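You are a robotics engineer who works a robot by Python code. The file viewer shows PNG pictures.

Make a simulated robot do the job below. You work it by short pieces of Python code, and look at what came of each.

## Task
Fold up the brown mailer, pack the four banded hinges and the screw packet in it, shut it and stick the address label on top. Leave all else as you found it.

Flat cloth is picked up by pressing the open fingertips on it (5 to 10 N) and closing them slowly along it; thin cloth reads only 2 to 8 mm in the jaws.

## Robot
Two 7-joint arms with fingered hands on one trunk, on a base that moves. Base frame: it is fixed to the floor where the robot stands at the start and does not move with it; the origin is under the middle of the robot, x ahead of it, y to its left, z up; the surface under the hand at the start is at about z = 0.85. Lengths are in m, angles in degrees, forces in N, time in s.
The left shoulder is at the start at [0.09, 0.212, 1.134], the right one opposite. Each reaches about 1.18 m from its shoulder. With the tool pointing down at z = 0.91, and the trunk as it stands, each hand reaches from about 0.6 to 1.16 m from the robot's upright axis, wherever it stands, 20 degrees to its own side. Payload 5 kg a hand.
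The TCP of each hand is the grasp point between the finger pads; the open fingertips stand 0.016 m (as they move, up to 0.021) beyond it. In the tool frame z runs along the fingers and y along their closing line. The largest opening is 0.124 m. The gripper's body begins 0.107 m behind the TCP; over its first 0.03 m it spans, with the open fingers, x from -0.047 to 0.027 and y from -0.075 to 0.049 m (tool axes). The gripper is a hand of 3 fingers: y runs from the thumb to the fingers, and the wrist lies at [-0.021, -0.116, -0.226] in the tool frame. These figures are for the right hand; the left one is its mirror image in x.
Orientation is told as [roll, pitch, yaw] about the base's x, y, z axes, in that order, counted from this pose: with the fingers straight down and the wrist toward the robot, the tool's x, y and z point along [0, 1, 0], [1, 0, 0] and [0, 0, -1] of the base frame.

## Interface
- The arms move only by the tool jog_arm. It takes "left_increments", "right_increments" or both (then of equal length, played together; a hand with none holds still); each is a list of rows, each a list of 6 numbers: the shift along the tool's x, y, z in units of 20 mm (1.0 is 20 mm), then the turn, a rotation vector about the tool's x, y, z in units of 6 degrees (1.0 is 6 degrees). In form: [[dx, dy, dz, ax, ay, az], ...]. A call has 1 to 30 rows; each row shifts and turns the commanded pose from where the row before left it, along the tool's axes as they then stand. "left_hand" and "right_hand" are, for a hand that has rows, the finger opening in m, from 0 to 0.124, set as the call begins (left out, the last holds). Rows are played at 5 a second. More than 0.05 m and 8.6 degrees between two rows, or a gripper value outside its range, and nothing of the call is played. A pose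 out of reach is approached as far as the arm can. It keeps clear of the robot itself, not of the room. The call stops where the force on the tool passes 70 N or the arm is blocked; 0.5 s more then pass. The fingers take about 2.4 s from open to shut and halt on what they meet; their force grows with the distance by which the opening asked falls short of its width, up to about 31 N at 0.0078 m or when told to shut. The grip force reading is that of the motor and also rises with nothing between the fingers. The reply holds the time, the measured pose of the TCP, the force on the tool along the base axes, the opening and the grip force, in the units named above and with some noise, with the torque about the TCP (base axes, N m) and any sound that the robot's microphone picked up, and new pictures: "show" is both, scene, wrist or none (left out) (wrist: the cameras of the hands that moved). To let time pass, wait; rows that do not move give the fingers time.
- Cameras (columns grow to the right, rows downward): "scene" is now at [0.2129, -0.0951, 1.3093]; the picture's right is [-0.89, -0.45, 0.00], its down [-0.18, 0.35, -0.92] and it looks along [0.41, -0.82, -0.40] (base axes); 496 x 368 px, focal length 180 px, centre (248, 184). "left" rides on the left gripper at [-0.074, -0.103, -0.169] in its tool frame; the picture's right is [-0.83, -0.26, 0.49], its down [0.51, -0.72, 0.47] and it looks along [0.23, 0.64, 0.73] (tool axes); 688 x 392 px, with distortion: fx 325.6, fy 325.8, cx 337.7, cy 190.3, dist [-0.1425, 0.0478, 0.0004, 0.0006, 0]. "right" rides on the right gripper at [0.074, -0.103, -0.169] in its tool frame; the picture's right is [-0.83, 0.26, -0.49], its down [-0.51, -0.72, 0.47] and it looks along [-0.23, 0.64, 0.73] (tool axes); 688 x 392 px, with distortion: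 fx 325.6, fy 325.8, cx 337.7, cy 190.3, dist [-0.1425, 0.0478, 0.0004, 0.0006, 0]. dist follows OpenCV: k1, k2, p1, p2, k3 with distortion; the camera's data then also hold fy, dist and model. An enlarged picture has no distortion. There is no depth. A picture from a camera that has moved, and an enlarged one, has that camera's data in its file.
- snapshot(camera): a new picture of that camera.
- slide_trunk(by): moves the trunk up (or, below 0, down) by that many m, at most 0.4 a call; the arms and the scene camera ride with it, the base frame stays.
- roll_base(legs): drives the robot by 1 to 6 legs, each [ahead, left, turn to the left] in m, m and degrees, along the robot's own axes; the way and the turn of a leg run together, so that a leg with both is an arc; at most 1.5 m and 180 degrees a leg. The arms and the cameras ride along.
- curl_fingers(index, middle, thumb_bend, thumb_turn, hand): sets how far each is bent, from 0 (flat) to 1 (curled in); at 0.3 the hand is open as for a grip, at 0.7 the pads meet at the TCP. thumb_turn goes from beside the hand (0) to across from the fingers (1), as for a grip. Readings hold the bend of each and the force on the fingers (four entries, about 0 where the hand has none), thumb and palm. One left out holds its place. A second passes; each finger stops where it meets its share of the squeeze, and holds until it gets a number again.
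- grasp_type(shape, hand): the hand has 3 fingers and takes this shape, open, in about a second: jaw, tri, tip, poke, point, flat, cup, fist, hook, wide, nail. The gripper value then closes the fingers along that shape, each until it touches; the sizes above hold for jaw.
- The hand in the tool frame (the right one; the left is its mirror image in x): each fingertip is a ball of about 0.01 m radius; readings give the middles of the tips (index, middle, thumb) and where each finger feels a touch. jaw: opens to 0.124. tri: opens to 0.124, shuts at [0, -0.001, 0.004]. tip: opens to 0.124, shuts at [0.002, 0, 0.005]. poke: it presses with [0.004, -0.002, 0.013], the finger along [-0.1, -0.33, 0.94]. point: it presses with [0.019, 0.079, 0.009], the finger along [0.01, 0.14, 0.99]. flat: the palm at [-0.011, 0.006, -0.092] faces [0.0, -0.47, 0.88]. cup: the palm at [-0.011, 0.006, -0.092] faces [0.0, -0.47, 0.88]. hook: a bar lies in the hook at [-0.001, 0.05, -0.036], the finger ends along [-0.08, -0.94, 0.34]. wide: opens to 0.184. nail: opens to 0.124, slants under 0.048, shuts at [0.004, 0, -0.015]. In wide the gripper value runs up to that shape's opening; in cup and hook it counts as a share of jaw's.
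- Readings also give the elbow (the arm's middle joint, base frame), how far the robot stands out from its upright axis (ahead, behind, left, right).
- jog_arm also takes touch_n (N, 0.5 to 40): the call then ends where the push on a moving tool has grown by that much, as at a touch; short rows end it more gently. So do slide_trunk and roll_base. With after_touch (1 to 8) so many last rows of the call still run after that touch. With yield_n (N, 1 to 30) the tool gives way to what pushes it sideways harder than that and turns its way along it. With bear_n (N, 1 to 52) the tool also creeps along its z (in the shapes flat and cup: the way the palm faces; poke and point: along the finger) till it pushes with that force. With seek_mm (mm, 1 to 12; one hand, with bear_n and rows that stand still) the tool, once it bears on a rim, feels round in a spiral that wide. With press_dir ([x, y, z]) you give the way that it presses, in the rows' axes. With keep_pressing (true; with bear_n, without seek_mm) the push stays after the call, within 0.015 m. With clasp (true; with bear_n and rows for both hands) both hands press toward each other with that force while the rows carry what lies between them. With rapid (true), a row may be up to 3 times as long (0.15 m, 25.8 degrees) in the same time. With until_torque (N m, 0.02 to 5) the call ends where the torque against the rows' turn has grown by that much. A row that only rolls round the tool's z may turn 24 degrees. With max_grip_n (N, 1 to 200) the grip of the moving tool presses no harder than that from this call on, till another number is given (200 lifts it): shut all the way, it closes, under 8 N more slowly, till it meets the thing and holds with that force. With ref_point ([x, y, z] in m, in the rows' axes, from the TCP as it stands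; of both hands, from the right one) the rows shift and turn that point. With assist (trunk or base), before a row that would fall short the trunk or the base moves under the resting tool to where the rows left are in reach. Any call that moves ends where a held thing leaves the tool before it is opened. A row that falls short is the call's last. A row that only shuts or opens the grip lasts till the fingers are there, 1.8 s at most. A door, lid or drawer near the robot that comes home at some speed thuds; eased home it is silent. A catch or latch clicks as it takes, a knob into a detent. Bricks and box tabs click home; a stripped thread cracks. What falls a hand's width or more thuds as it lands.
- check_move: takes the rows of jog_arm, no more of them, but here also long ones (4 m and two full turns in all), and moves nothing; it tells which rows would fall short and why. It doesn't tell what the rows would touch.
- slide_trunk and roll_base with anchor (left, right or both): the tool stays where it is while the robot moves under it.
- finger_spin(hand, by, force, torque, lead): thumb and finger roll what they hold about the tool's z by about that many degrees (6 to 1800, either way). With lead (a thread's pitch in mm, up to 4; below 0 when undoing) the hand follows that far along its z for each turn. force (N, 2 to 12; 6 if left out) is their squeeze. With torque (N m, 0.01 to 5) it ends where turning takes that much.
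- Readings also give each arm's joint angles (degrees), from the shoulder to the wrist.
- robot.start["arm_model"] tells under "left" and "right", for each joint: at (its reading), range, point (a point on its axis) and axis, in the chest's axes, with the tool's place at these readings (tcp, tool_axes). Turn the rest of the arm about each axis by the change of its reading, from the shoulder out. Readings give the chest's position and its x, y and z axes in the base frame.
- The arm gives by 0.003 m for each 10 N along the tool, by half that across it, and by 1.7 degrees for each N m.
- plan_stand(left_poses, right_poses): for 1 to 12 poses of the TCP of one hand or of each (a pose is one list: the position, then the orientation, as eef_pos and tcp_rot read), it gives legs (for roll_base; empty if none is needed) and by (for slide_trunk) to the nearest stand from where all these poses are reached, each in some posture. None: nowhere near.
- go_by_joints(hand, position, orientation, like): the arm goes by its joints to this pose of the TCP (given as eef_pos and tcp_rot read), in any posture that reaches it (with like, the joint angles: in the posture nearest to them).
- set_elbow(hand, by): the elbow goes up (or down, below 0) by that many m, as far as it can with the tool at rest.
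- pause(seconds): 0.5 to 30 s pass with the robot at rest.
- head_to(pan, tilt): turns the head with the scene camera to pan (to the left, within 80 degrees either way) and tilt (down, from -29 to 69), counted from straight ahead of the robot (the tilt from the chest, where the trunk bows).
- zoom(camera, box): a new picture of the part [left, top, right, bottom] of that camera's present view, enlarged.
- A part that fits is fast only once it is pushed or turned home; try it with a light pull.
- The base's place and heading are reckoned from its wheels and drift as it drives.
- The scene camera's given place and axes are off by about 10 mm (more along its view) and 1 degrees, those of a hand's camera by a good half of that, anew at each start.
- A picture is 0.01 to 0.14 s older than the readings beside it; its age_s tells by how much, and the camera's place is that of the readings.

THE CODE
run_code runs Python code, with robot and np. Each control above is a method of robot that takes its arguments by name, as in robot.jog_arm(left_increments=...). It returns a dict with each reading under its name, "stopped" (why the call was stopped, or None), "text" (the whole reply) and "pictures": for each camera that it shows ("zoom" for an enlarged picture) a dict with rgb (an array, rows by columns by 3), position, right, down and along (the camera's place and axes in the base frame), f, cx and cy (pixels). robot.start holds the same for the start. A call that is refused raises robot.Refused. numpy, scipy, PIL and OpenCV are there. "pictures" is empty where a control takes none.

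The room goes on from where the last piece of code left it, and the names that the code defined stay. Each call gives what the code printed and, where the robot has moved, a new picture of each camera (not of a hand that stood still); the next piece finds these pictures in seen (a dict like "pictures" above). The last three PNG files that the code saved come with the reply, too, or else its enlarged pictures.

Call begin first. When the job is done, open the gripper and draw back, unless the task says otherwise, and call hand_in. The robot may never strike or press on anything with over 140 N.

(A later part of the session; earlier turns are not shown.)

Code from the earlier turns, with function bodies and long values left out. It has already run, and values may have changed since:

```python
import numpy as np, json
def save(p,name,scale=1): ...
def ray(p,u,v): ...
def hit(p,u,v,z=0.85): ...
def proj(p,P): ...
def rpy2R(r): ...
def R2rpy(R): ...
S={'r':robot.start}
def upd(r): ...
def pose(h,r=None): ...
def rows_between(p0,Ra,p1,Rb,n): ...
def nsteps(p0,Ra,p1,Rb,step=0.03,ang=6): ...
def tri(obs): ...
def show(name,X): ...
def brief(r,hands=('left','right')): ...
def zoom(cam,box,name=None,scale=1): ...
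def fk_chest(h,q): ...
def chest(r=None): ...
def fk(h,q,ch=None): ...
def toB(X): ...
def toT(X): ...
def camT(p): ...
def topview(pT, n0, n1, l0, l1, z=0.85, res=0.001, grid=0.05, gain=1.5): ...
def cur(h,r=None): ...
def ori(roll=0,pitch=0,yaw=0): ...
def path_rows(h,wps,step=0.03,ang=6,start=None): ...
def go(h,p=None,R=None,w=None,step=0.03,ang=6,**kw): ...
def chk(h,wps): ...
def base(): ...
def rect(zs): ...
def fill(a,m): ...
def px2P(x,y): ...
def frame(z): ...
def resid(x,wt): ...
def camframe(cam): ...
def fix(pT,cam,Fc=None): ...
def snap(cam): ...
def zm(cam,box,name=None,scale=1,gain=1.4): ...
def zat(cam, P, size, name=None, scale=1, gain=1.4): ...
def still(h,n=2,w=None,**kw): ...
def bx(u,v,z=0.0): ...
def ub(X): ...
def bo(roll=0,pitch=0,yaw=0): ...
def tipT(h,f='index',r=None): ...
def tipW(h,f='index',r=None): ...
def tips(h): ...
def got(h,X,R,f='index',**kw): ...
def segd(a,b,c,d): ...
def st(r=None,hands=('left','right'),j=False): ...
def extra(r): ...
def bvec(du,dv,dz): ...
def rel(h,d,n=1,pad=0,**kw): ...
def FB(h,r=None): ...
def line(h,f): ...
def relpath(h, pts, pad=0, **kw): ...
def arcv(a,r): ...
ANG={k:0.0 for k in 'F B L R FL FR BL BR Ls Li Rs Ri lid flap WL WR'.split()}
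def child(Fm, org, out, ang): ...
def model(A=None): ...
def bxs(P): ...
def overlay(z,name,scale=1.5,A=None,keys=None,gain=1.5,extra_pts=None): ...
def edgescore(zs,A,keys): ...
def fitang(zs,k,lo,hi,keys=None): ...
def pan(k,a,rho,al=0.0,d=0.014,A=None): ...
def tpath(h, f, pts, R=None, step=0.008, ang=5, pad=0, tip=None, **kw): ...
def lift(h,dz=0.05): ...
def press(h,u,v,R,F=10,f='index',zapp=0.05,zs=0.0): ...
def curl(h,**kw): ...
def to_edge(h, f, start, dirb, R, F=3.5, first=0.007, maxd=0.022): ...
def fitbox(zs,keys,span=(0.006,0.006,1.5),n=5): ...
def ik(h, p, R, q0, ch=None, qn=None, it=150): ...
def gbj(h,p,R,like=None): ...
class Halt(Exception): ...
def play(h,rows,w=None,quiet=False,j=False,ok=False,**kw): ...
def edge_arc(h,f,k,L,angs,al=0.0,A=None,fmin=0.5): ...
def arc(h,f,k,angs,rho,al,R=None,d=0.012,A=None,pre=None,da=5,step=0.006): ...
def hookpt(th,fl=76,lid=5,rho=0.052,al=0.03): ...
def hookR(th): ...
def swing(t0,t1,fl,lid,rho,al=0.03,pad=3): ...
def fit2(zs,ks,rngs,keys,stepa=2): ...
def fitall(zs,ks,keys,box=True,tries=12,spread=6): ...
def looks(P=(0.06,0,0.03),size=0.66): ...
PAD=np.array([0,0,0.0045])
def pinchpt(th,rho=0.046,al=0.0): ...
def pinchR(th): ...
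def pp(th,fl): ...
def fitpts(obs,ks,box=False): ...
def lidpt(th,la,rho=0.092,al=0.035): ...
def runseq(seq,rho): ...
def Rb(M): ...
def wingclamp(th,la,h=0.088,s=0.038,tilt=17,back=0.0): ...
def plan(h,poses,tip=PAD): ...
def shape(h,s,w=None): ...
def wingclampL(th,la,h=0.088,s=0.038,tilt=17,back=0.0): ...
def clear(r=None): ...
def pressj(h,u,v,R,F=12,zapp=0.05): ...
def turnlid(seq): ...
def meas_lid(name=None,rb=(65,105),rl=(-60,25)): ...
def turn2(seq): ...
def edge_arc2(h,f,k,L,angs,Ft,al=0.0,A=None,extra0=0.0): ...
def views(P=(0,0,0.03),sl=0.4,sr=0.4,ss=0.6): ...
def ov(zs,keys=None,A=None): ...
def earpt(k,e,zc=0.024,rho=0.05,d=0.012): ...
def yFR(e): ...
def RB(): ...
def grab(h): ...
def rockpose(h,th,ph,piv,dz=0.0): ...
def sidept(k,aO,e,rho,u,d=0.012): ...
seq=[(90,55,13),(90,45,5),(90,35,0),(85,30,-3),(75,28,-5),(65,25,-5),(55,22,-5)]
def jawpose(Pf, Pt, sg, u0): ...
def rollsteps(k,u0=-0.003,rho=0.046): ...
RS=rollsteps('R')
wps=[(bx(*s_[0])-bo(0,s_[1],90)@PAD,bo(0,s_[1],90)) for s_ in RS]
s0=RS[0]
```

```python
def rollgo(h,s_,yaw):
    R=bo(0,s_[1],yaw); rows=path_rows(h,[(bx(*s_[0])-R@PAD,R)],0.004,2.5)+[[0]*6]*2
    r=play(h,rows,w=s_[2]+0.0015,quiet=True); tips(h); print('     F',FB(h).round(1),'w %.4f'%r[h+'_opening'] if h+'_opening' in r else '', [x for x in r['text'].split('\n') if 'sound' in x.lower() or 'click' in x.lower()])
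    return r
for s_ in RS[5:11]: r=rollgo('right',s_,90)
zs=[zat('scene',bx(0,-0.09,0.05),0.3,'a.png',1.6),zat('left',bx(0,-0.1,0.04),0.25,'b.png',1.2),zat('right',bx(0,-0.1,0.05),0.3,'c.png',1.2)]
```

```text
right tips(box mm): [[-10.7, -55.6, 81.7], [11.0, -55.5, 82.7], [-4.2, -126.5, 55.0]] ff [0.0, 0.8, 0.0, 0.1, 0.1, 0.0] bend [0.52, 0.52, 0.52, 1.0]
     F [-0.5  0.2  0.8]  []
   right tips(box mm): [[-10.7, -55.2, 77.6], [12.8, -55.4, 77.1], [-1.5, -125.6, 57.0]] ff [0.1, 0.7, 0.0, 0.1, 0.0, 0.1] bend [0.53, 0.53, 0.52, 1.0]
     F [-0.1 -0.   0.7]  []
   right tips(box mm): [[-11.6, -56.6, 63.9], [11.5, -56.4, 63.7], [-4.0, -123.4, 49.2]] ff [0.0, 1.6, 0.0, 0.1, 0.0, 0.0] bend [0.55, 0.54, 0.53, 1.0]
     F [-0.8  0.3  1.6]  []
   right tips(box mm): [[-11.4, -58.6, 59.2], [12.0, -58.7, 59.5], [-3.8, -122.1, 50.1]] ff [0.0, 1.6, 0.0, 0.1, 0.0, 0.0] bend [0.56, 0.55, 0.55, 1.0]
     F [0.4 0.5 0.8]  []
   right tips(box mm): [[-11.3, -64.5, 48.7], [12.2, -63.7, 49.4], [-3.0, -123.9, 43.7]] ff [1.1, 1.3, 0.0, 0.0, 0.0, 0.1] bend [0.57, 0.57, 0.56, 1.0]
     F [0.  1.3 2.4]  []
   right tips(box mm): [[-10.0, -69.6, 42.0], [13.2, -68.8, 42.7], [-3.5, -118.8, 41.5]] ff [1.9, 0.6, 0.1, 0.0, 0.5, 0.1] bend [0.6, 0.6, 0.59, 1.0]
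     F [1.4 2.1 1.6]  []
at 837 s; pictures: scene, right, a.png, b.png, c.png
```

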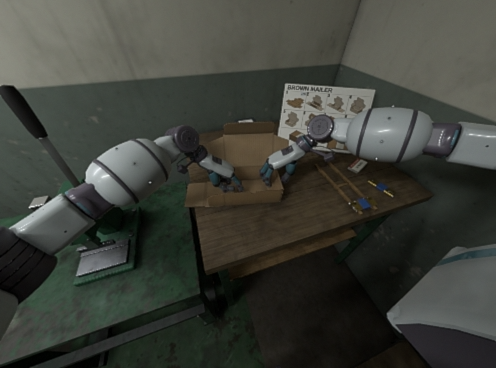

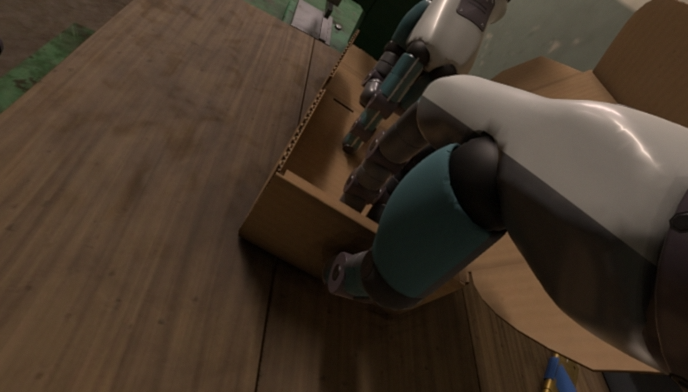

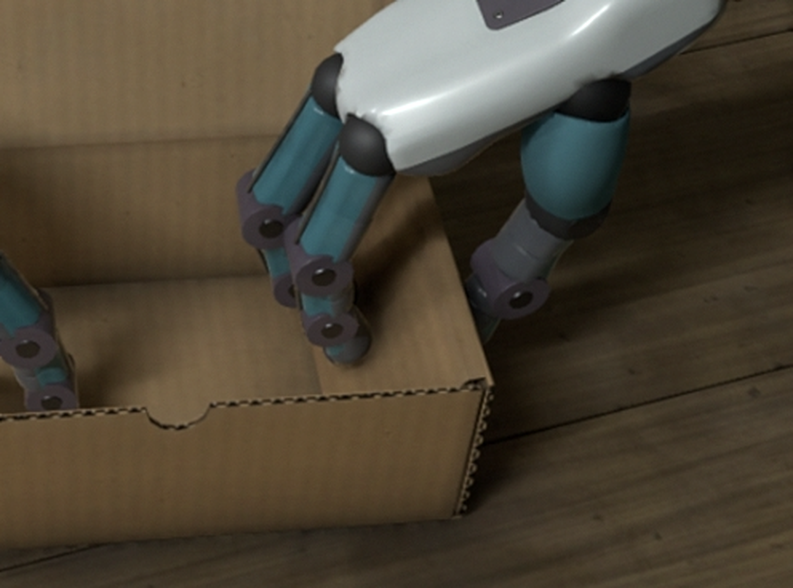

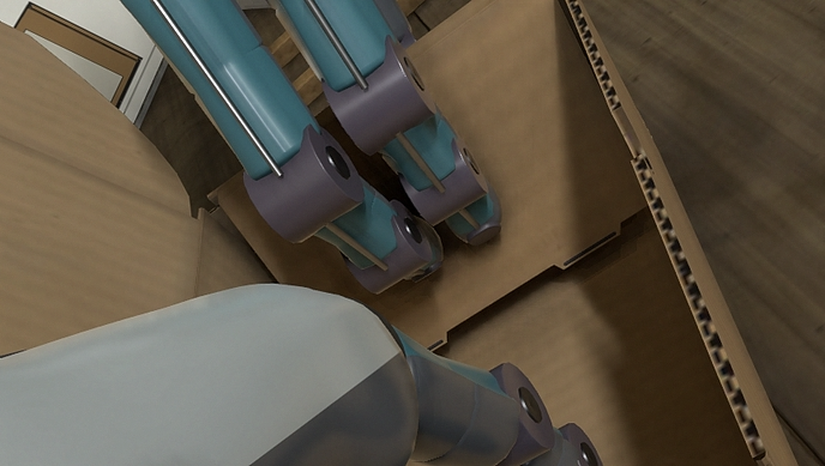

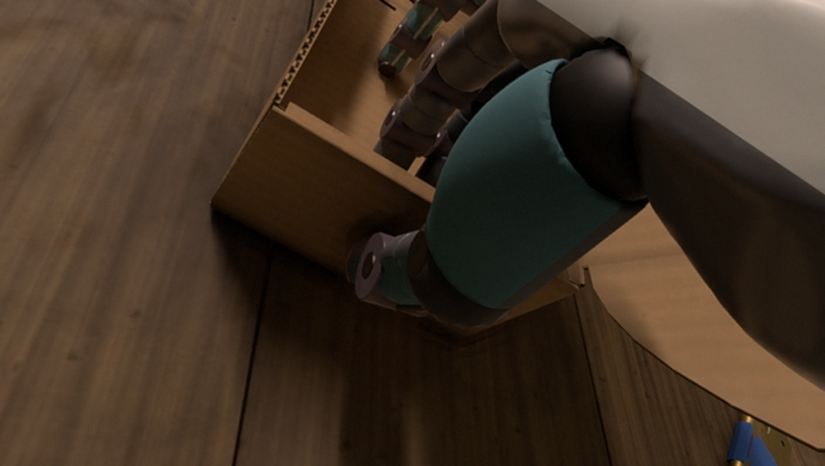

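```python
for s_ in RS[11:]:
    s2=([s_[0][0],s_[0][1]+0.001,s_[0][2]],s_[1],s_[2]); r=rollgo('right',s2,90)
r=rollgo('right',([-0.003,-0.1035,0.028],0,0.0095),90); print(r['text'][:900])
r=still('right',6,0.0,max_grip_n=20); tips('right'); print(r['text'][:900])
zs=[zat('scene',bx(0,-0.09,0.05),0.3,'a.png',1.6),zat('left',bx(0,-0.1,0.02),0.2,'b.png',1.2),zat('right',bx(0,-0.1,0.05),0.3,'c.png',1.2)]
```

```text
right tips(box mm): [[-11.2, -78.3, 38.8], [12.7, -77.0, 37.9], [-3.1, -116.7, 38.8]] ff [1.9, 1.0, 0.0, 0.1, 1.1, 0.0] bend [0.63, 0.63, 0.62, 1.0]
     F [-0.2  0.7  2.8]  []
   right tips(box mm): [[-11.9, -79.4, 37.7], [12.6, -78.9, 37.4], [-3.4, -116.5, 37.8]] ff [11.2, 6.3, 0.0, 0.0, 10.8, 0.1] bend [0.64, 0.64, 0.64, 1.0]
     F [1.3 4.8 9.4]  []
   right tips(box mm): [[-11.9, -80.5, 36.7], [11.8, -79.9, 36.5], [-3.5, -117.0, 37.7]] ff [23.8, 15.2, 0.0, 0.0, 26.8, 0.1] bend [0.65, 0.64, 0.64, 1.0]
     F [-0.8  8.2 23.2]  []
t: 841.2
left_eef_pos: [0.6063, -0.4733, 0.8645]
left_tcp_rot: [-0.4, 3.3, -115.8]
left_force: [1.4, 0.1, 18.4]
left_mean force: [1.47, -0.53, 17.25]
left_still pressing with: 18
left_wrist_torque: [-1.21, 0.96, 0.14]
left_grip_width: 0.0001
left_grip_force: 0.0
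left_shape: point
left_bend: [0.28, 1.0, 1.0, 0.86]
left_finger forces: [18.1, 0.0, 0.0, 0.0, 0.1, 0.0]
left_fingertips: [[-0.0184, 0.0781, 0.0001], [0.0143, -0.0094, -0.069], [-0.0228, 0.0368, -0.0323]]
left_touch: [[-0.0198, 0.0844, 0.0069], -, -]
left_joint angles: [92.1, 11.0, -76.1, 78.1, 90.7, -70.6, -48.5]
left_elbow: [0.4979, 0.0129, 1.0799]
right_eef_pos: [0.4941, -0.6613, 0.8895]
right_tcp_rot: [-0.1, -0.5, 58.9]
right_force: [3.8, 7.1, 22.6]
right_mean force: [3.53, 7.45, 23.22]
right_wrist_torque: [0.34, -0.27, 0.02]
right_grip_width: 0.0215
right_grip_force: 30.2
right_shape: jaw
right_bend: [0.65, 0.64, 0.64, 1.0]
r
   right tips(box mm): [[-12.0, -80.7, 36.6], [12.4, -80.0, 36.7], [-3.5, -117.2, 37.7]] ff [18.4, 11.1, 0.1, 0.0, 16.9, 0.1] bend [0.64, 0.64, 0.64, 1.0]
t: 842.6
left_eef_pos: [0.6065, -0.4737, 0.8645]
left_tcp_rot: [-0.3, 3.3, -115.7]
left_force: [2.7, -0.8, 17.8]
left_mean force: [1.73, -0.14, 17.71]
left_still pressing with: 18
left_wrist_torque: [-1.19, 0.97, 0.21]
left_grip_width: 0.0001
left_grip_force: 0.0
left_shape: point
left_bend: [0.28, 1.0, 1.0, 0.86]
left_finger forces: [17.8, 0.2, 0.1, 0.1, 0.0, 0.0]
left_fingertips: [[-0.019, 0.0783, 0.0002], [0.0143, -0.0094, -0.069], [-0.0228, 0.0368, -0.0323]]
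left_touch: [[-0.0204, 0.0841, 0.0077], -, -]
left_joint angles: [92.1, 11.1, -76.0, 78.1, 90.6, -70.6, -48.4]
left_elbow: [0.4935, 0.0134, 1.0806]
right_eef_pos: [0.494, -0.6614, 0.8895]
right_tcp_rot: [0.0, -0.4, 58.9]
right_force: [2.3, 7.3, 21.8]
right_mean force: [3.19, 7.14, 23.33]
right_wrist_torque: [0.26, -0.19, -0.03]
right_grip_width: 0.0219
right_grip_force: 20.4
right_shape: jaw
right_bend: [0.64, 0.64, 0.64, 1.0]
ri
at 843 s; pictures: scene, right, a.png, b.png, c.png
```

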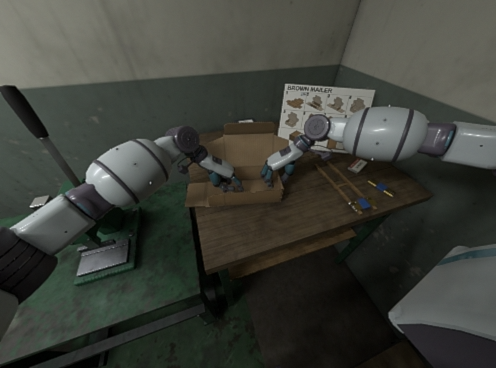

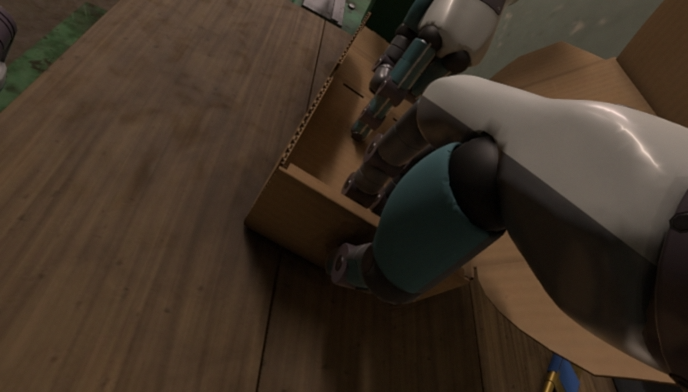

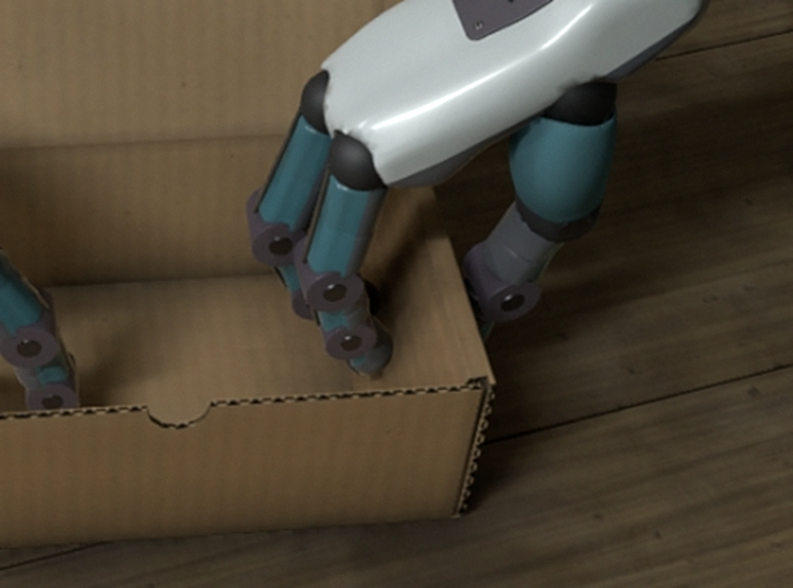

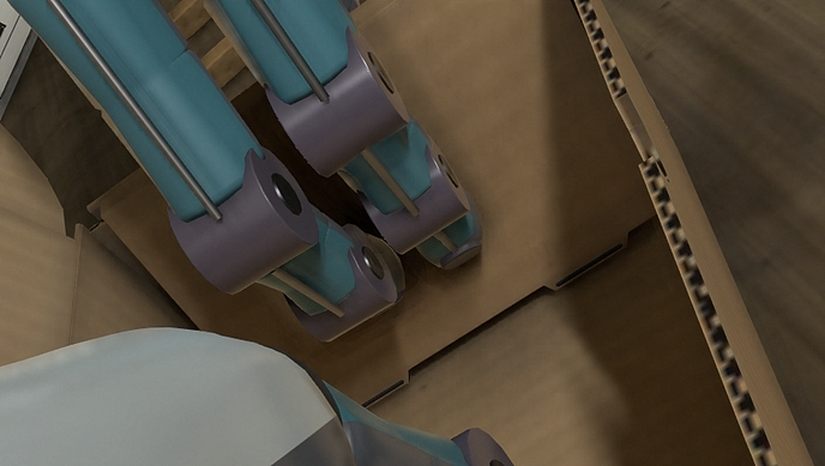

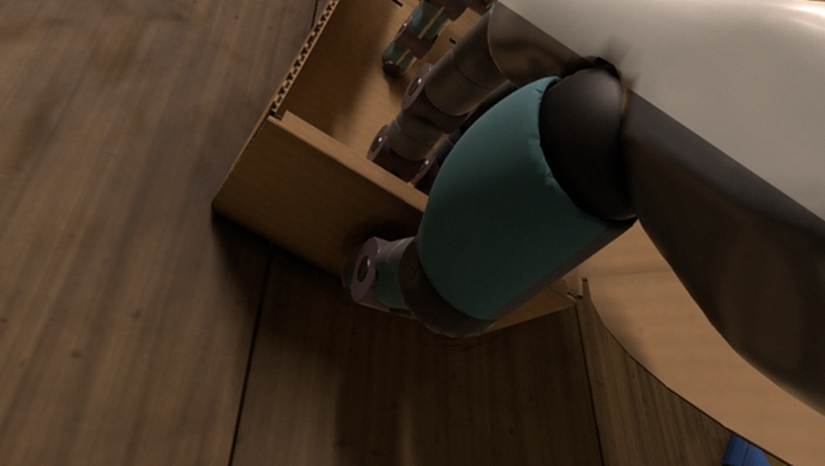

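```python
def snd(r): 
    return [x for x in r['text'].split('\n') if any(k in x.lower() for k in ('sound','click','heard','thud','crack'))]
for i in range(4):
    r=rel('right',bvec(0,0.0005,0.0025),n=2,pad=3,quiet=True); tips('right'); print('   F',FB('right').round(1),r['right_grip_width'],snd(r))
    if FB('right')[2]<0: break
zs=[zat('scene',bx(0,-0.09,0.05),0.2,'a.png',1.6),zat('left',bx(0,-0.1,0.02),0.2,'b.png',1.2),zat('right',bx(-0.05,-0.1,0.06),0.12,'c.png',1.2)]
```

```text
right tips(box mm): [[-12.5, -80.5, 36.6], [12.4, -80.2, 36.9], [-3.6, -117.3, 37.9]] ff [17.7, 10.3, 0.0, 0.0, 15.5, 0.1] bend [0.64, 0.64, 0.64, 1.0]
   F [-0.7  8.4 18.7] 0.0219 []
   right tips(box mm): [[-12.4, -80.6, 36.8], [12.5, -80.3, 37.1], [-3.5, -117.4, 38.1]] ff [16.9, 9.9, 0.0, 0.0, 14.5, 0.1] bend [0.64, 0.64, 0.64, 1.0]
   F [-0.7  8.9 14.9] 0.0219 []
   right tips(box mm): [[-12.5, -80.6, 36.9], [12.4, -80.2, 37.1], [-3.5, -117.4, 38.2]] ff [15.6, 9.0, 0.0, 0.1, 14.8, 0.0] bend [0.64, 0.64, 0.64, 1.0]
   F [-0.3  7.  10.5] 0.0219 []
   right tips(box mm): [[-13.4, -80.0, 36.7], [11.5, -79.6, 37.0], [-4.3, -116.7, 38.1]] ff [14.9, 8.7, 0.1, 0.0, 13.8, 0.0] bend [0.64, 0.64, 0.64, 1.0]
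   F [-0.9  7.   7.3] 0.0218 []
at 847 s; pictures: scene, a.png, b.png, c.png
```

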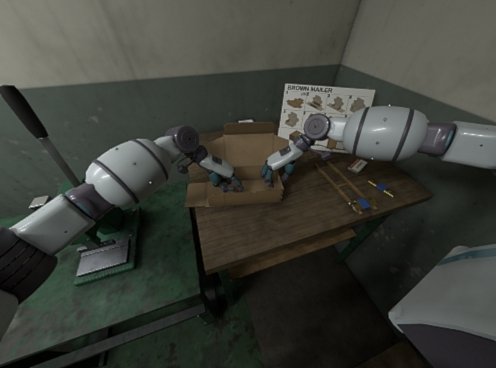

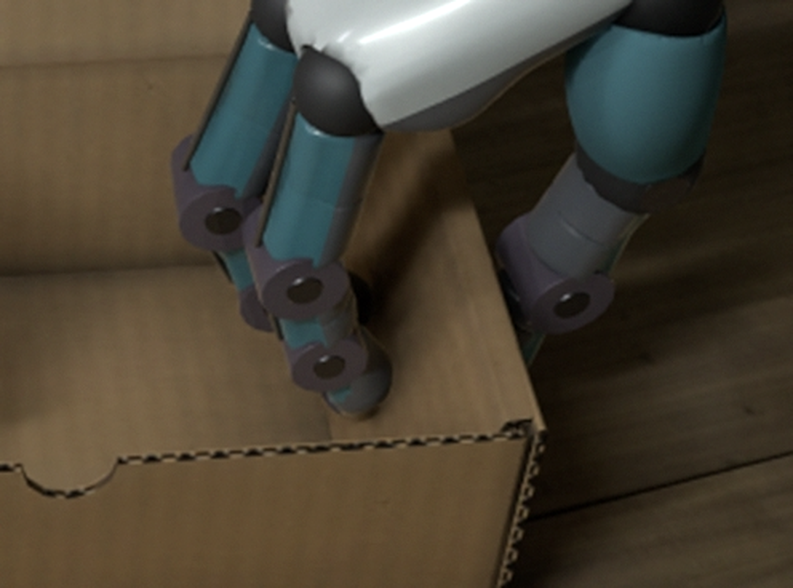

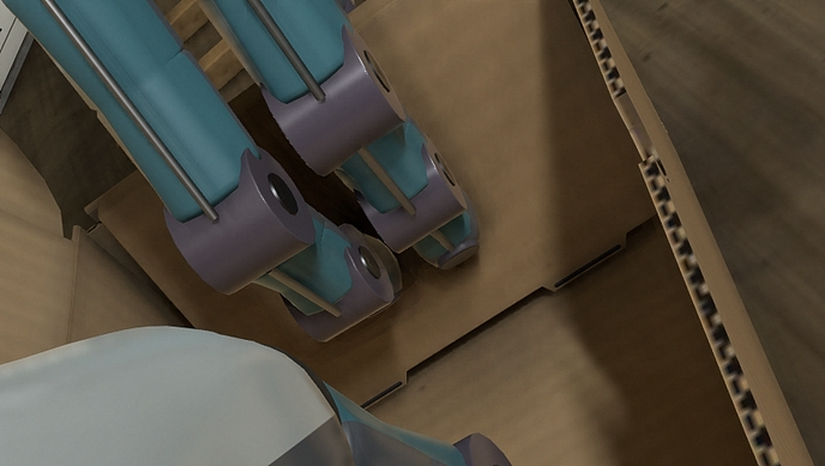

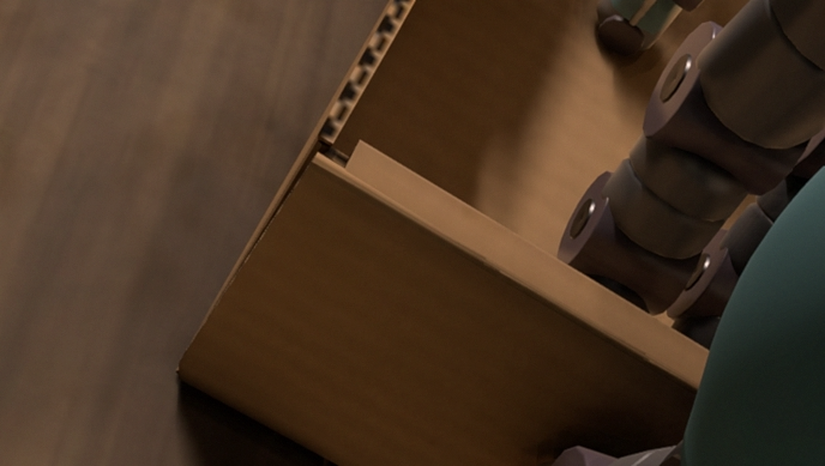

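```python
for i in range(4):
    F=FB('right'); d=np.clip([0,F[1]*0.0003,(F[2]+1)*0.0005],-0.003,0.003)
    r=rel('right',bvec(*d),n=2,pad=3,quiet=True); tips('right'); print('   F',FB('right').round(1),r['right_grip_width'],snd(r), FB('left').round(1))
zs=[zat('scene',bx(-0.065,-0.1,0.06),0.1,'a.png',1.6,gain=2.2),zat('left',bx(-0.02,-0.1,0.01),0.1,'b.png',1.2,gain=2),zat('right',bx(-0.06,-0.105,0.07),0.05,'c.png',1.2,gain=2)]
```

```text
right tips(box mm): [[-13.8, -80.4, 37.1], [11.3, -79.2, 37.2], [-4.7, -116.3, 38.5]] ff [12.9, 6.9, 0.0, 0.1, 14.2, 0.0] bend [0.64, 0.64, 0.64, 1.0]
   F [1.4 4.7 1.4] 0.0209 [] [-0.2  0.9 18.6]
   right tips(box mm): [[-13.2, -79.8, 38.4], [12.1, -80.3, 37.8], [-3.6, -117.6, 38.9]] ff [11.8, 6.0, 0.0, 0.0, 15.2, 0.0] bend [0.65, 0.64, 0.64, 1.0]
   F [1.2 2.  0.5] 0.0208 [] [-0.6  1.1 19.3]
   right tips(box mm): [[-12.4, -82.6, 39.4], [11.8, -80.3, 38.6], [-5.2, -115.6, 40.3]] ff [9.6, 4.4, 0.1, 0.1, 14.9, 0.0] bend [0.66, 0.65, 0.64, 1.0]
   F [1.  0.5 0.1] 0.0194 [] [-1.   2.  18.5]
   right tips(box mm): [[-12.2, -82.7, 39.4], [12.1, -80.4, 38.6], [-4.9, -115.7, 40.3]] ff [8.5, 3.5, 0.0, 0.0, 15.7, 0.1] bend [0.66, 0.66, 0.65, 1.0]
   F [-0.1 -2.6  0.1] 0.0188 [] [-0.7  1.7 18.7]
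at 853 s; pictures: scene, right, a.png, b.png, c.png
```

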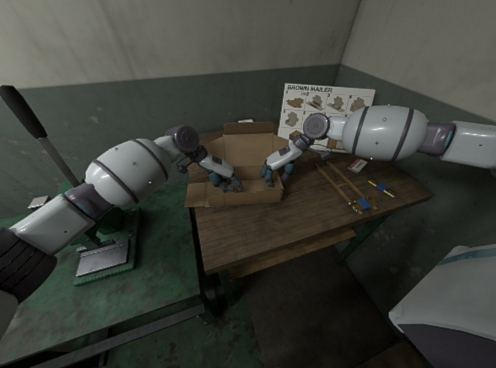

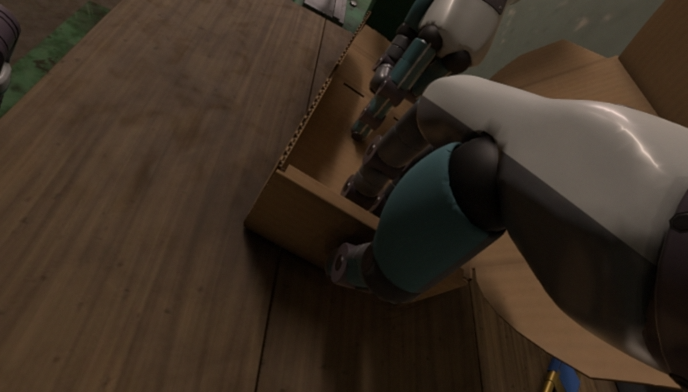

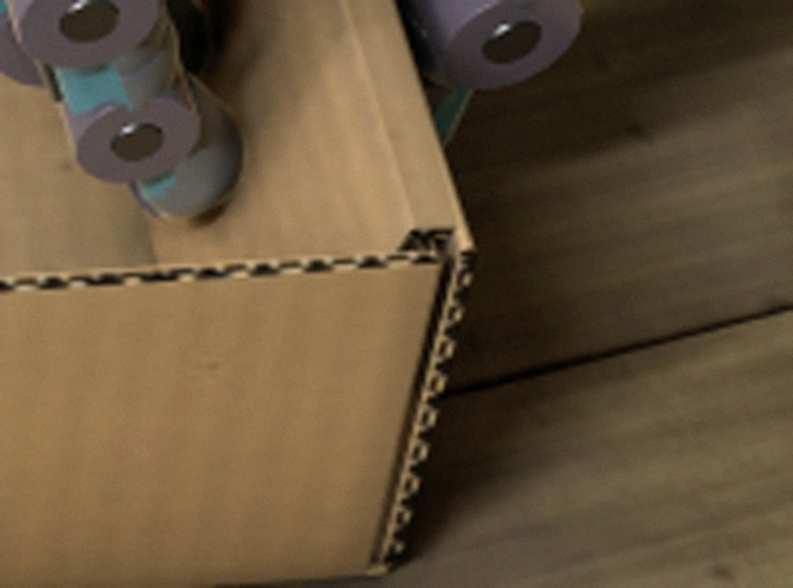

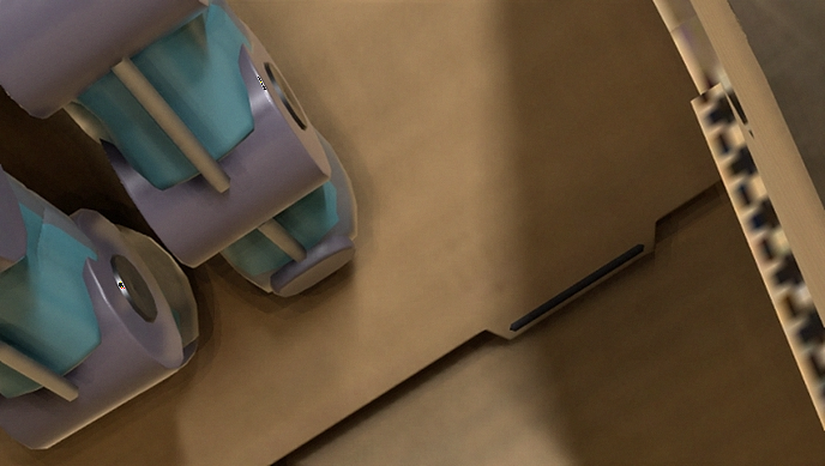

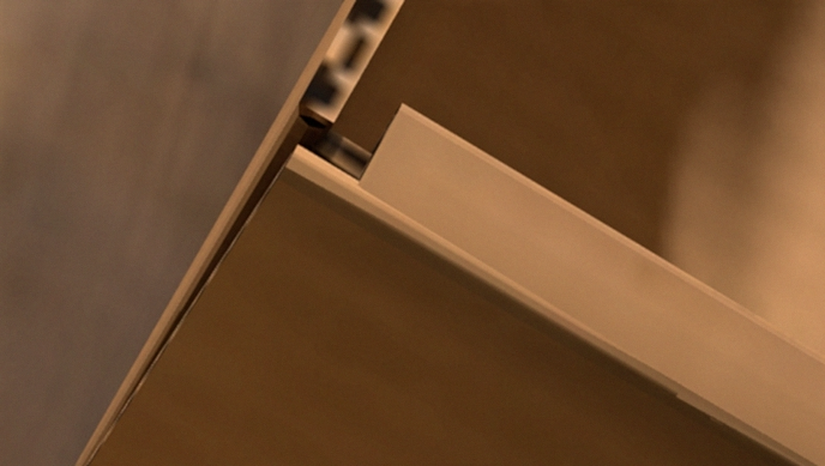

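```python
r=still('right',5,0.0,max_grip_n=200); tips('right'); print('   F',FB('right').round(1),r['right_grip_width'],snd(r))
for i in range(6):
    F=FB('right'); d=np.clip([0,(F[1]-1)*0.0003,(F[2]+2)*0.0004],-0.003,0.003)
    r=rel('right',bvec(*d),n=2,pad=3,quiet=True); tips('right'); print('   F',FB('right').round(1),r['right_grip_width'],snd(r), FB('left').round(1))
    if r['right_grip_width']<0.0105: break
zs=[zat('scene',bx(-0.03,-0.1,0.05),0.2,'a.png',1.6,gain=2.2),zat('left',bx(-0.0,-0.1,0.01),0.14,'b.png',1.2,gain=2),zat('right',bx(-0.06,-0.105,0.05),0.12,'c.png',1.2,gain=2)]
```

```text
right tips(box mm): [[-9.4, -88.2, 39.3], [12.6, -87.3, 38.7], [-1.9, -111.5, 40.4]] ff [11.6, 6.0, 0.0, 0.0, 24.2, 0.1] bend [0.7, 0.7, 0.66, 1.0]
   F [ 0.2 -5.8 -0. ] 0.0122 []
   right tips(box mm): [[-11.5, -88.5, 39.2], [11.8, -87.7, 38.6], [-3.9, -111.3, 39.8]] ff [13.8, 8.2, 0.0, 0.1, 24.4, 0.0] bend [0.7, 0.69, 0.67, 1.0]
   F [-0.  -3.  -0.3] 0.0109 [] [-0.8  4.6 18.3]
   right tips(box mm): [[-9.1, -89.7, 39.0], [12.1, -88.7, 40.6], [-2.7, -112.3, 41.4]] ff [13.6, 8.0, 0.1, 0.1, 23.1, 0.0] bend [0.7, 0.69, 0.67, 1.0]
   F [-0.2 -1.3 -1. ] 0.0107 [] [-0.7  3.5 18.2]
   right tips(box mm): [[-13.0, -88.4, 41.4], [12.1, -87.4, 42.2], [-3.5, -111.4, 42.7]] ff [14.2, 8.1, 0.0, 0.0, 22.8, 0.1] bend [0.7, 0.69, 0.67, 1.0]
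   F [-0.1 -1.3 -0.6] 0.0103 [] [-0.3  4.2 18.6]
at 858 s; pictures: scene, right, a.png, b.png, c.png
```

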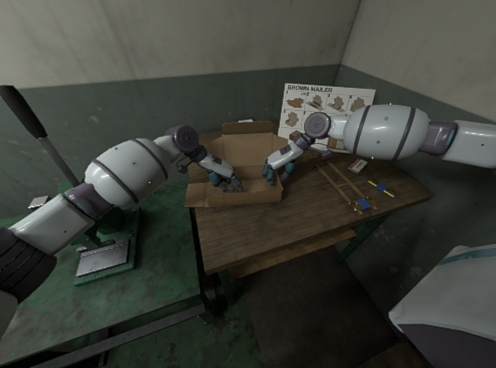

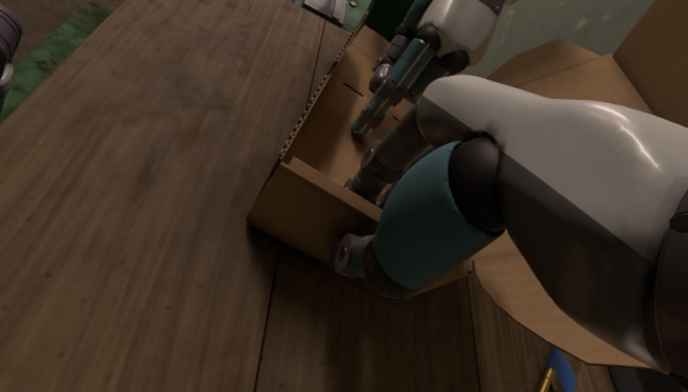

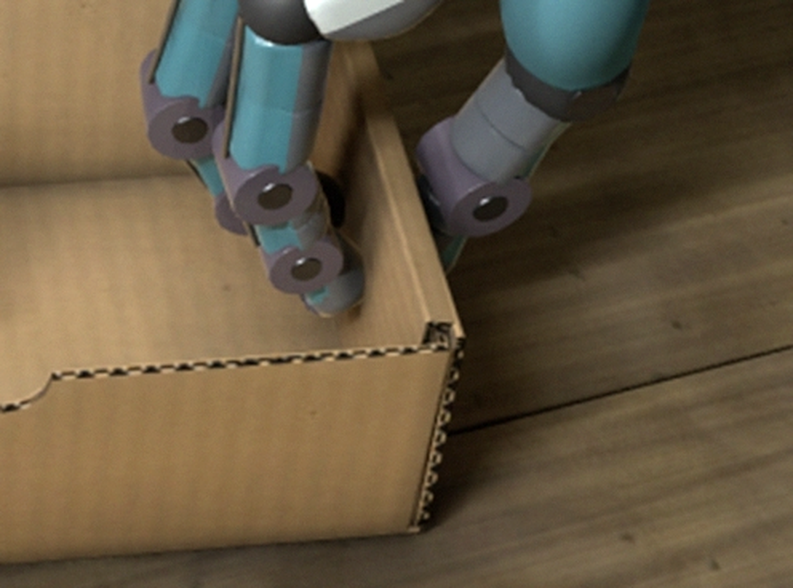

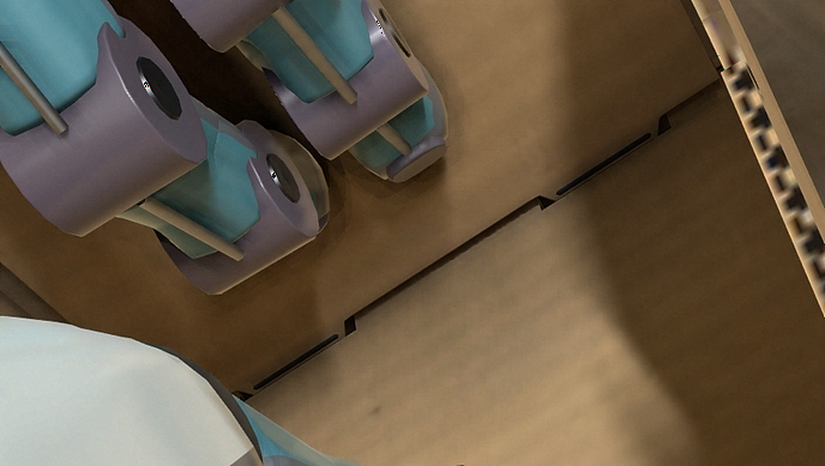

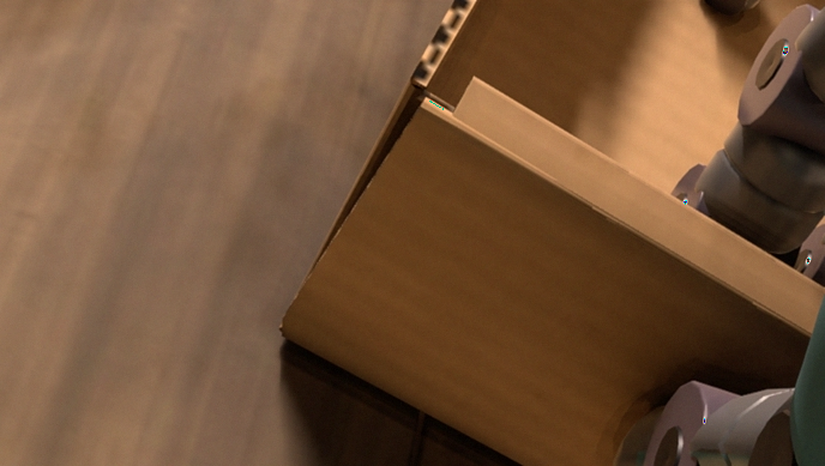

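```python
for i in range(6):
    F=FB('right'); d=[0,np.clip((F[1]-2)*0.0003,-0.002,0.002),-0.0025]
    r=rel('right',bvec(*d),n=2,pad=3,quiet=True); tips('right'); print('   F',FB('right').round(1),r['right_grip_width'],snd(r), FB('left').round(1))
    if FB('right')[2]>14 or snd(r): break
print([k for k in r.keys()])
zs=[zat('scene',bx(-0.03,-0.1,0.05),0.2,'a.png',1.6,gain=2.2),zat('left',bx(-0.0,-0.1,0.01),0.14,'b.png',1.2,gain=2),zat('right',bx(-0.06,-0.105,0.05),0.12,'c.png',1.2,gain=2)]
```

```text
right tips(box mm): [[-12.0, -90.2, 38.4], [13.2, -89.2, 39.1], [-2.4, -113.2, 39.5]] ff [14.2, 9.2, 0.1, 0.0, 22.5, 0.0] bend [0.7, 0.69, 0.67, 1.0]
   F [-0.1  1.2 -0.3] 0.0103 [] [-0.3  3.4 17.6]
   right tips(box mm): [[-12.5, -90.0, 38.0], [11.6, -89.2, 38.2], [-3.0, -113.0, 39.2]] ff [15.6, 10.3, 0.1, 0.0, 23.9, 0.0] bend [0.7, 0.7, 0.67, 1.0]
   F [1.6 1.4 1.5] 0.0107 [] [ 0.3  2.4 17.9]
   right tips(box mm): [[-12.5, -90.2, 37.9], [11.6, -89.3, 38.1], [-3.0, -113.2, 39.1]] ff [16.2, 10.6, 0.0, 0.0, 24.7, 0.1] bend [0.7, 0.7, 0.67, 1.0]
   F [1.4 1.9 5. ] 0.0108 [] [ 0.7  2.2 17.7]
   right tips(box mm): [[-12.7, -89.8, 37.5], [12.7, -89.6, 38.7], [-3.2, -112.8, 38.7]] ff [15.9, 11.2, 0.0, 0.0, 26.9, 0.0] bend [0.7, 0.7, 0.67, 1.0]
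   F [ 1.2  0.6 10.8] 0.0108 [] [ 0.7  2.4 17.5]
   right tips(box mm): [[-13.1, -90.3, 36.5], [9.2, -89.9, 38.4], [-4.4, -113.4, 38.6]] ff [16.7, 11.3, 0.1, 0.0, 28.7, 0.0] bend [0.7, 0.7, 0.67, 1.0]
   F [ 0.8 -1.1 15. ] 0.0116 [] [ 1.2  1.7 17.3]
['stopped', 'text', 't', 'left_eef_pos', 'left_tcp_rot', 'left_force', 'left_mean force', 'left_still pressing with', 'left_wrist_torque', 'left_grip_width', 'left_grip_force', 'left_shape', 'left_bend', 'left_finger forces', 'left_fingertips', 'left_touch', 'left_joint angles', 'left_elbow', 'right_eef_pos', 'right_tcp_rot', 'right_force', 'right_mean force', 'right_wrist_torque', 'right_grip_width', 'right_grip_force', 'right_shape', 'right_bend', 'right_finger forces', 'right_fingertips', 'right_touch', 'right_joint angles', 'right_elbow', "right joints allow a turn about the tool's z of", 'trunk travel left (down, up)', 'robot x, y, heading', 'stands out', 'chest position', 'chest axes', 'head pan, tilt', 'pictures']
at 865 s; pictures: scene, right, left, a.png, b.png, c.png
```

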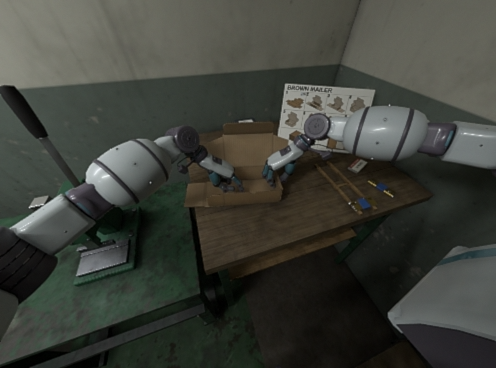

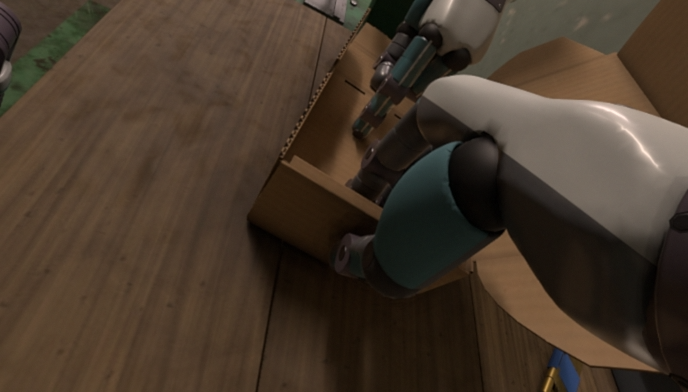

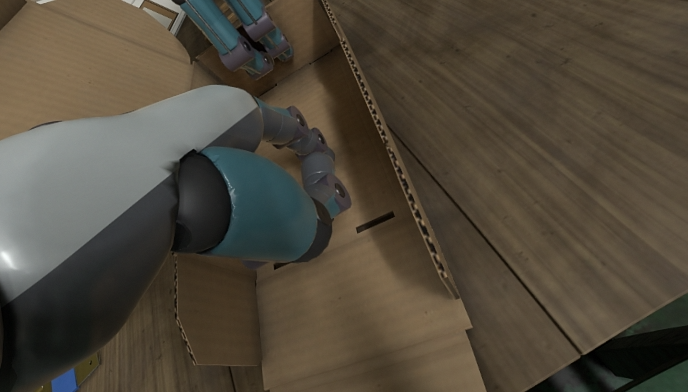

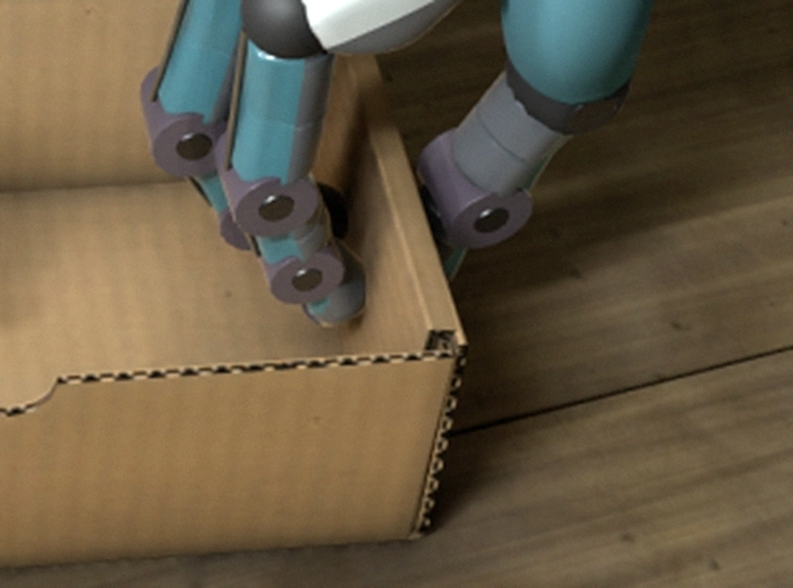

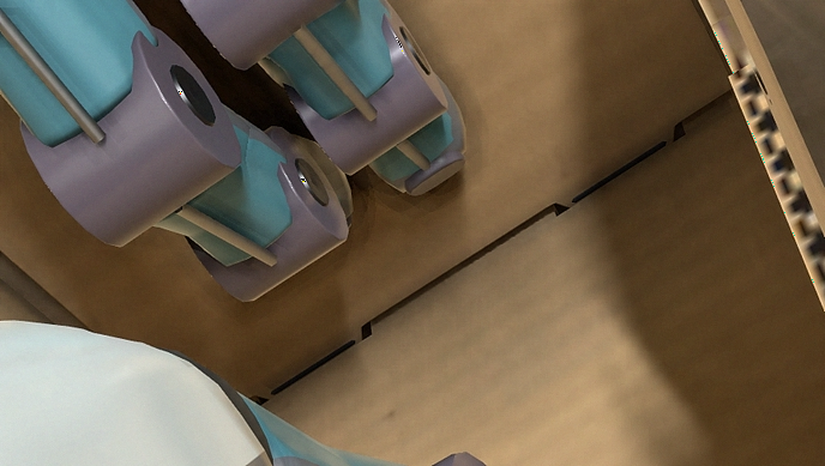

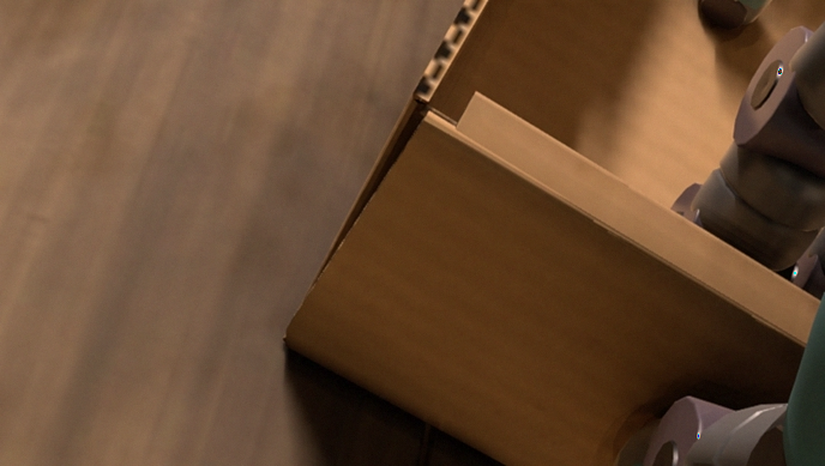

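```python
for i in range(5):
    F=FB('right'); d=[0,np.clip((F[1]-1)*0.0003,-0.002,0.002),-0.0015]
    R=cur('right')[1]; row=list(R.T@bvec(*d)/2/0.02)+list(R.T@bvec(-1,0,0)*1.0/6)
    r=play('right',[row]*2+[[0]*6]*3,quiet=True); tips('right'); print('   F',FB('right').round(1),r['right_grip_width'],snd(r), r['right_tcp_rot'])
    if FB('right')[2]>28 or snd(r): break
zs=[zat('scene',bx(-0.03,-0.1,0.05),0.2,'a.png',1.6,gain=2.2),zat('left',bx(-0.0,-0.1,0.01),0.14,'b.png',1.2,gain=2),zat('right',bx(-0.06,-0.105,0.05),0.12,'c.png',1.2,gain=2)]
```

```text
right tips(box mm): [[-13.1, -90.5, 35.9], [9.2, -90.2, 37.8], [-4.9, -114.2, 38.5]] ff [17.9, 11.7, 0.1, 0.0, 28.6, 0.1] bend [0.7, 0.7, 0.67, 1.0]
   F [ 1.   1.4 16.9] 0.0119 [] [0.4, 2.0, 58.7]
   > heard: click, click
   right tips(box mm): [[-12.7, -90.3, 35.7], [11.7, -89.8, 36.7], [-4.7, -114.1, 37.9]] ff [20.1, 8.6, 0.1, 0.0, 27.5, 0.0] bend [0.7, 0.7, 0.67, 1.0]
   F [ 0.5  1.4 19. ] 0.012 ['heard: click, click'] [0.2, 4.0, 58.6]
at 867 s; pictures: scene, right, left, a.png, b.png, c.png
```

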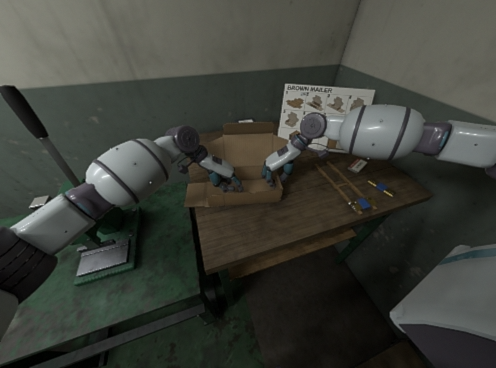

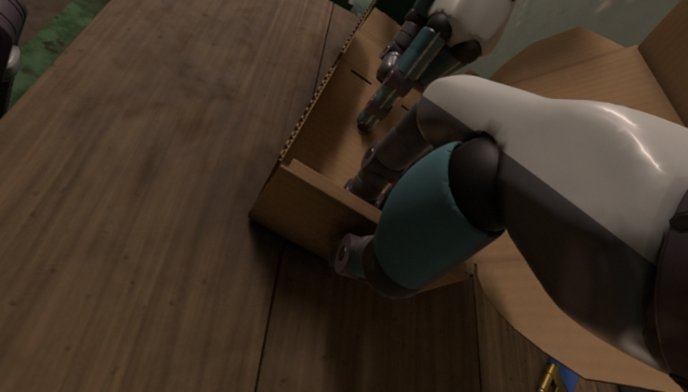

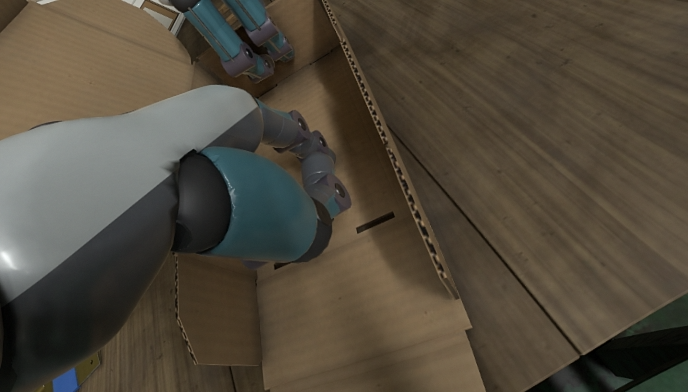

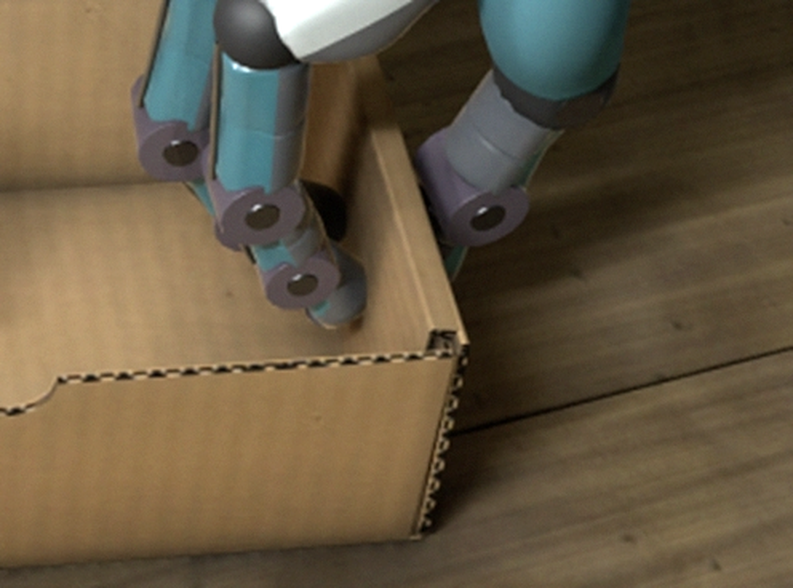

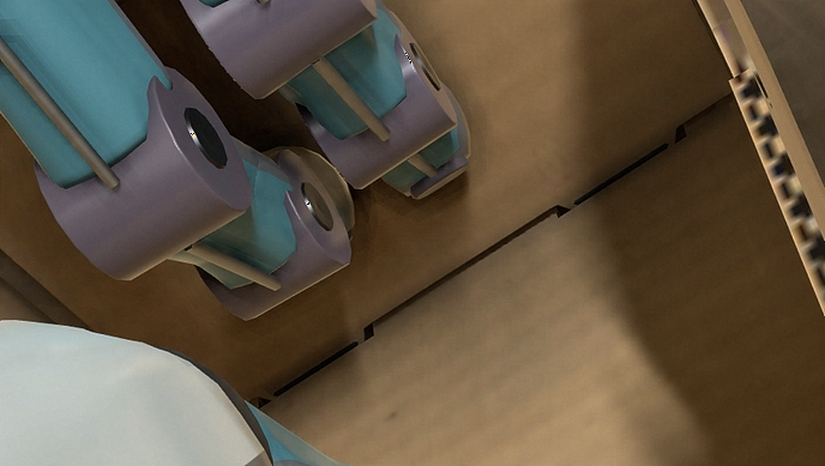

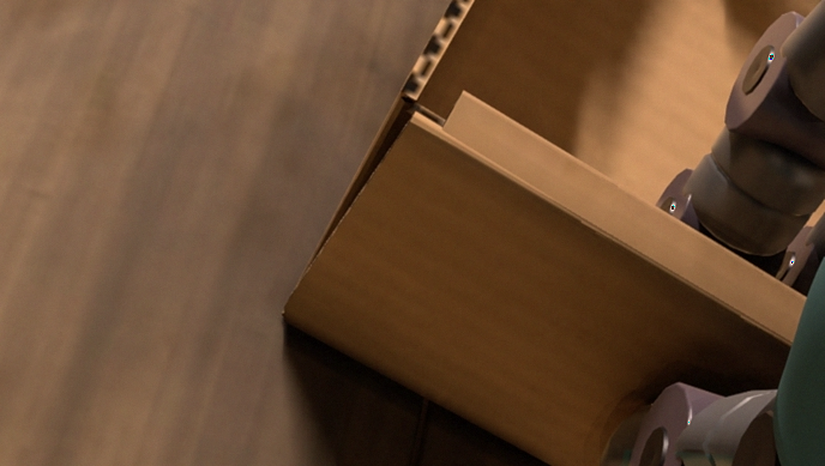

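```python
r=rel('right',bvec(0,0,0.008),n=3,pad=2,quiet=True); print(FB('right').round(1))
r=still('right',8,0.04); tips('right'); print(snd(r))
r=lift('left',0.01); print(snd(r))
tpath('left','index',[[-0.018,0.05,0.16]],step=0.02,pad=1)
ANG.update(R=90,Rs=90,Ri=90,FR=90,BR=90)
zs=views((0,0,0.03),0.4,0.35,0.55)
fitbox(zs,['base','F','L'],(0.006,0.006,2),5); ov(zs)
```

```text
[1.8 4.2 4.4]
   > heard: click, click, click, click
   right tips(box mm): [[-11.2, -75.0, 33.1], [13.0, -74.0, 32.0], [-2.3, -135.1, 38.8]] ff [0.0, 0.0, 0.0, 0.1, 0.1, 0.0] bend [0.58, 0.57, 0.57, 1.0]
['heard: click, click, click, click']
[]
   l index [-16.4, 47.7, 156.0] F [-0.6, -0.1, 0.3] ff [0.1, 0.0, 0.1, 0.0, 0.0, 0.1] touch None 
BOX [0.7095, -0.3521, -11.1]
at 876 s; pictures: scene, right, left, a.png, b.png, c.png
```

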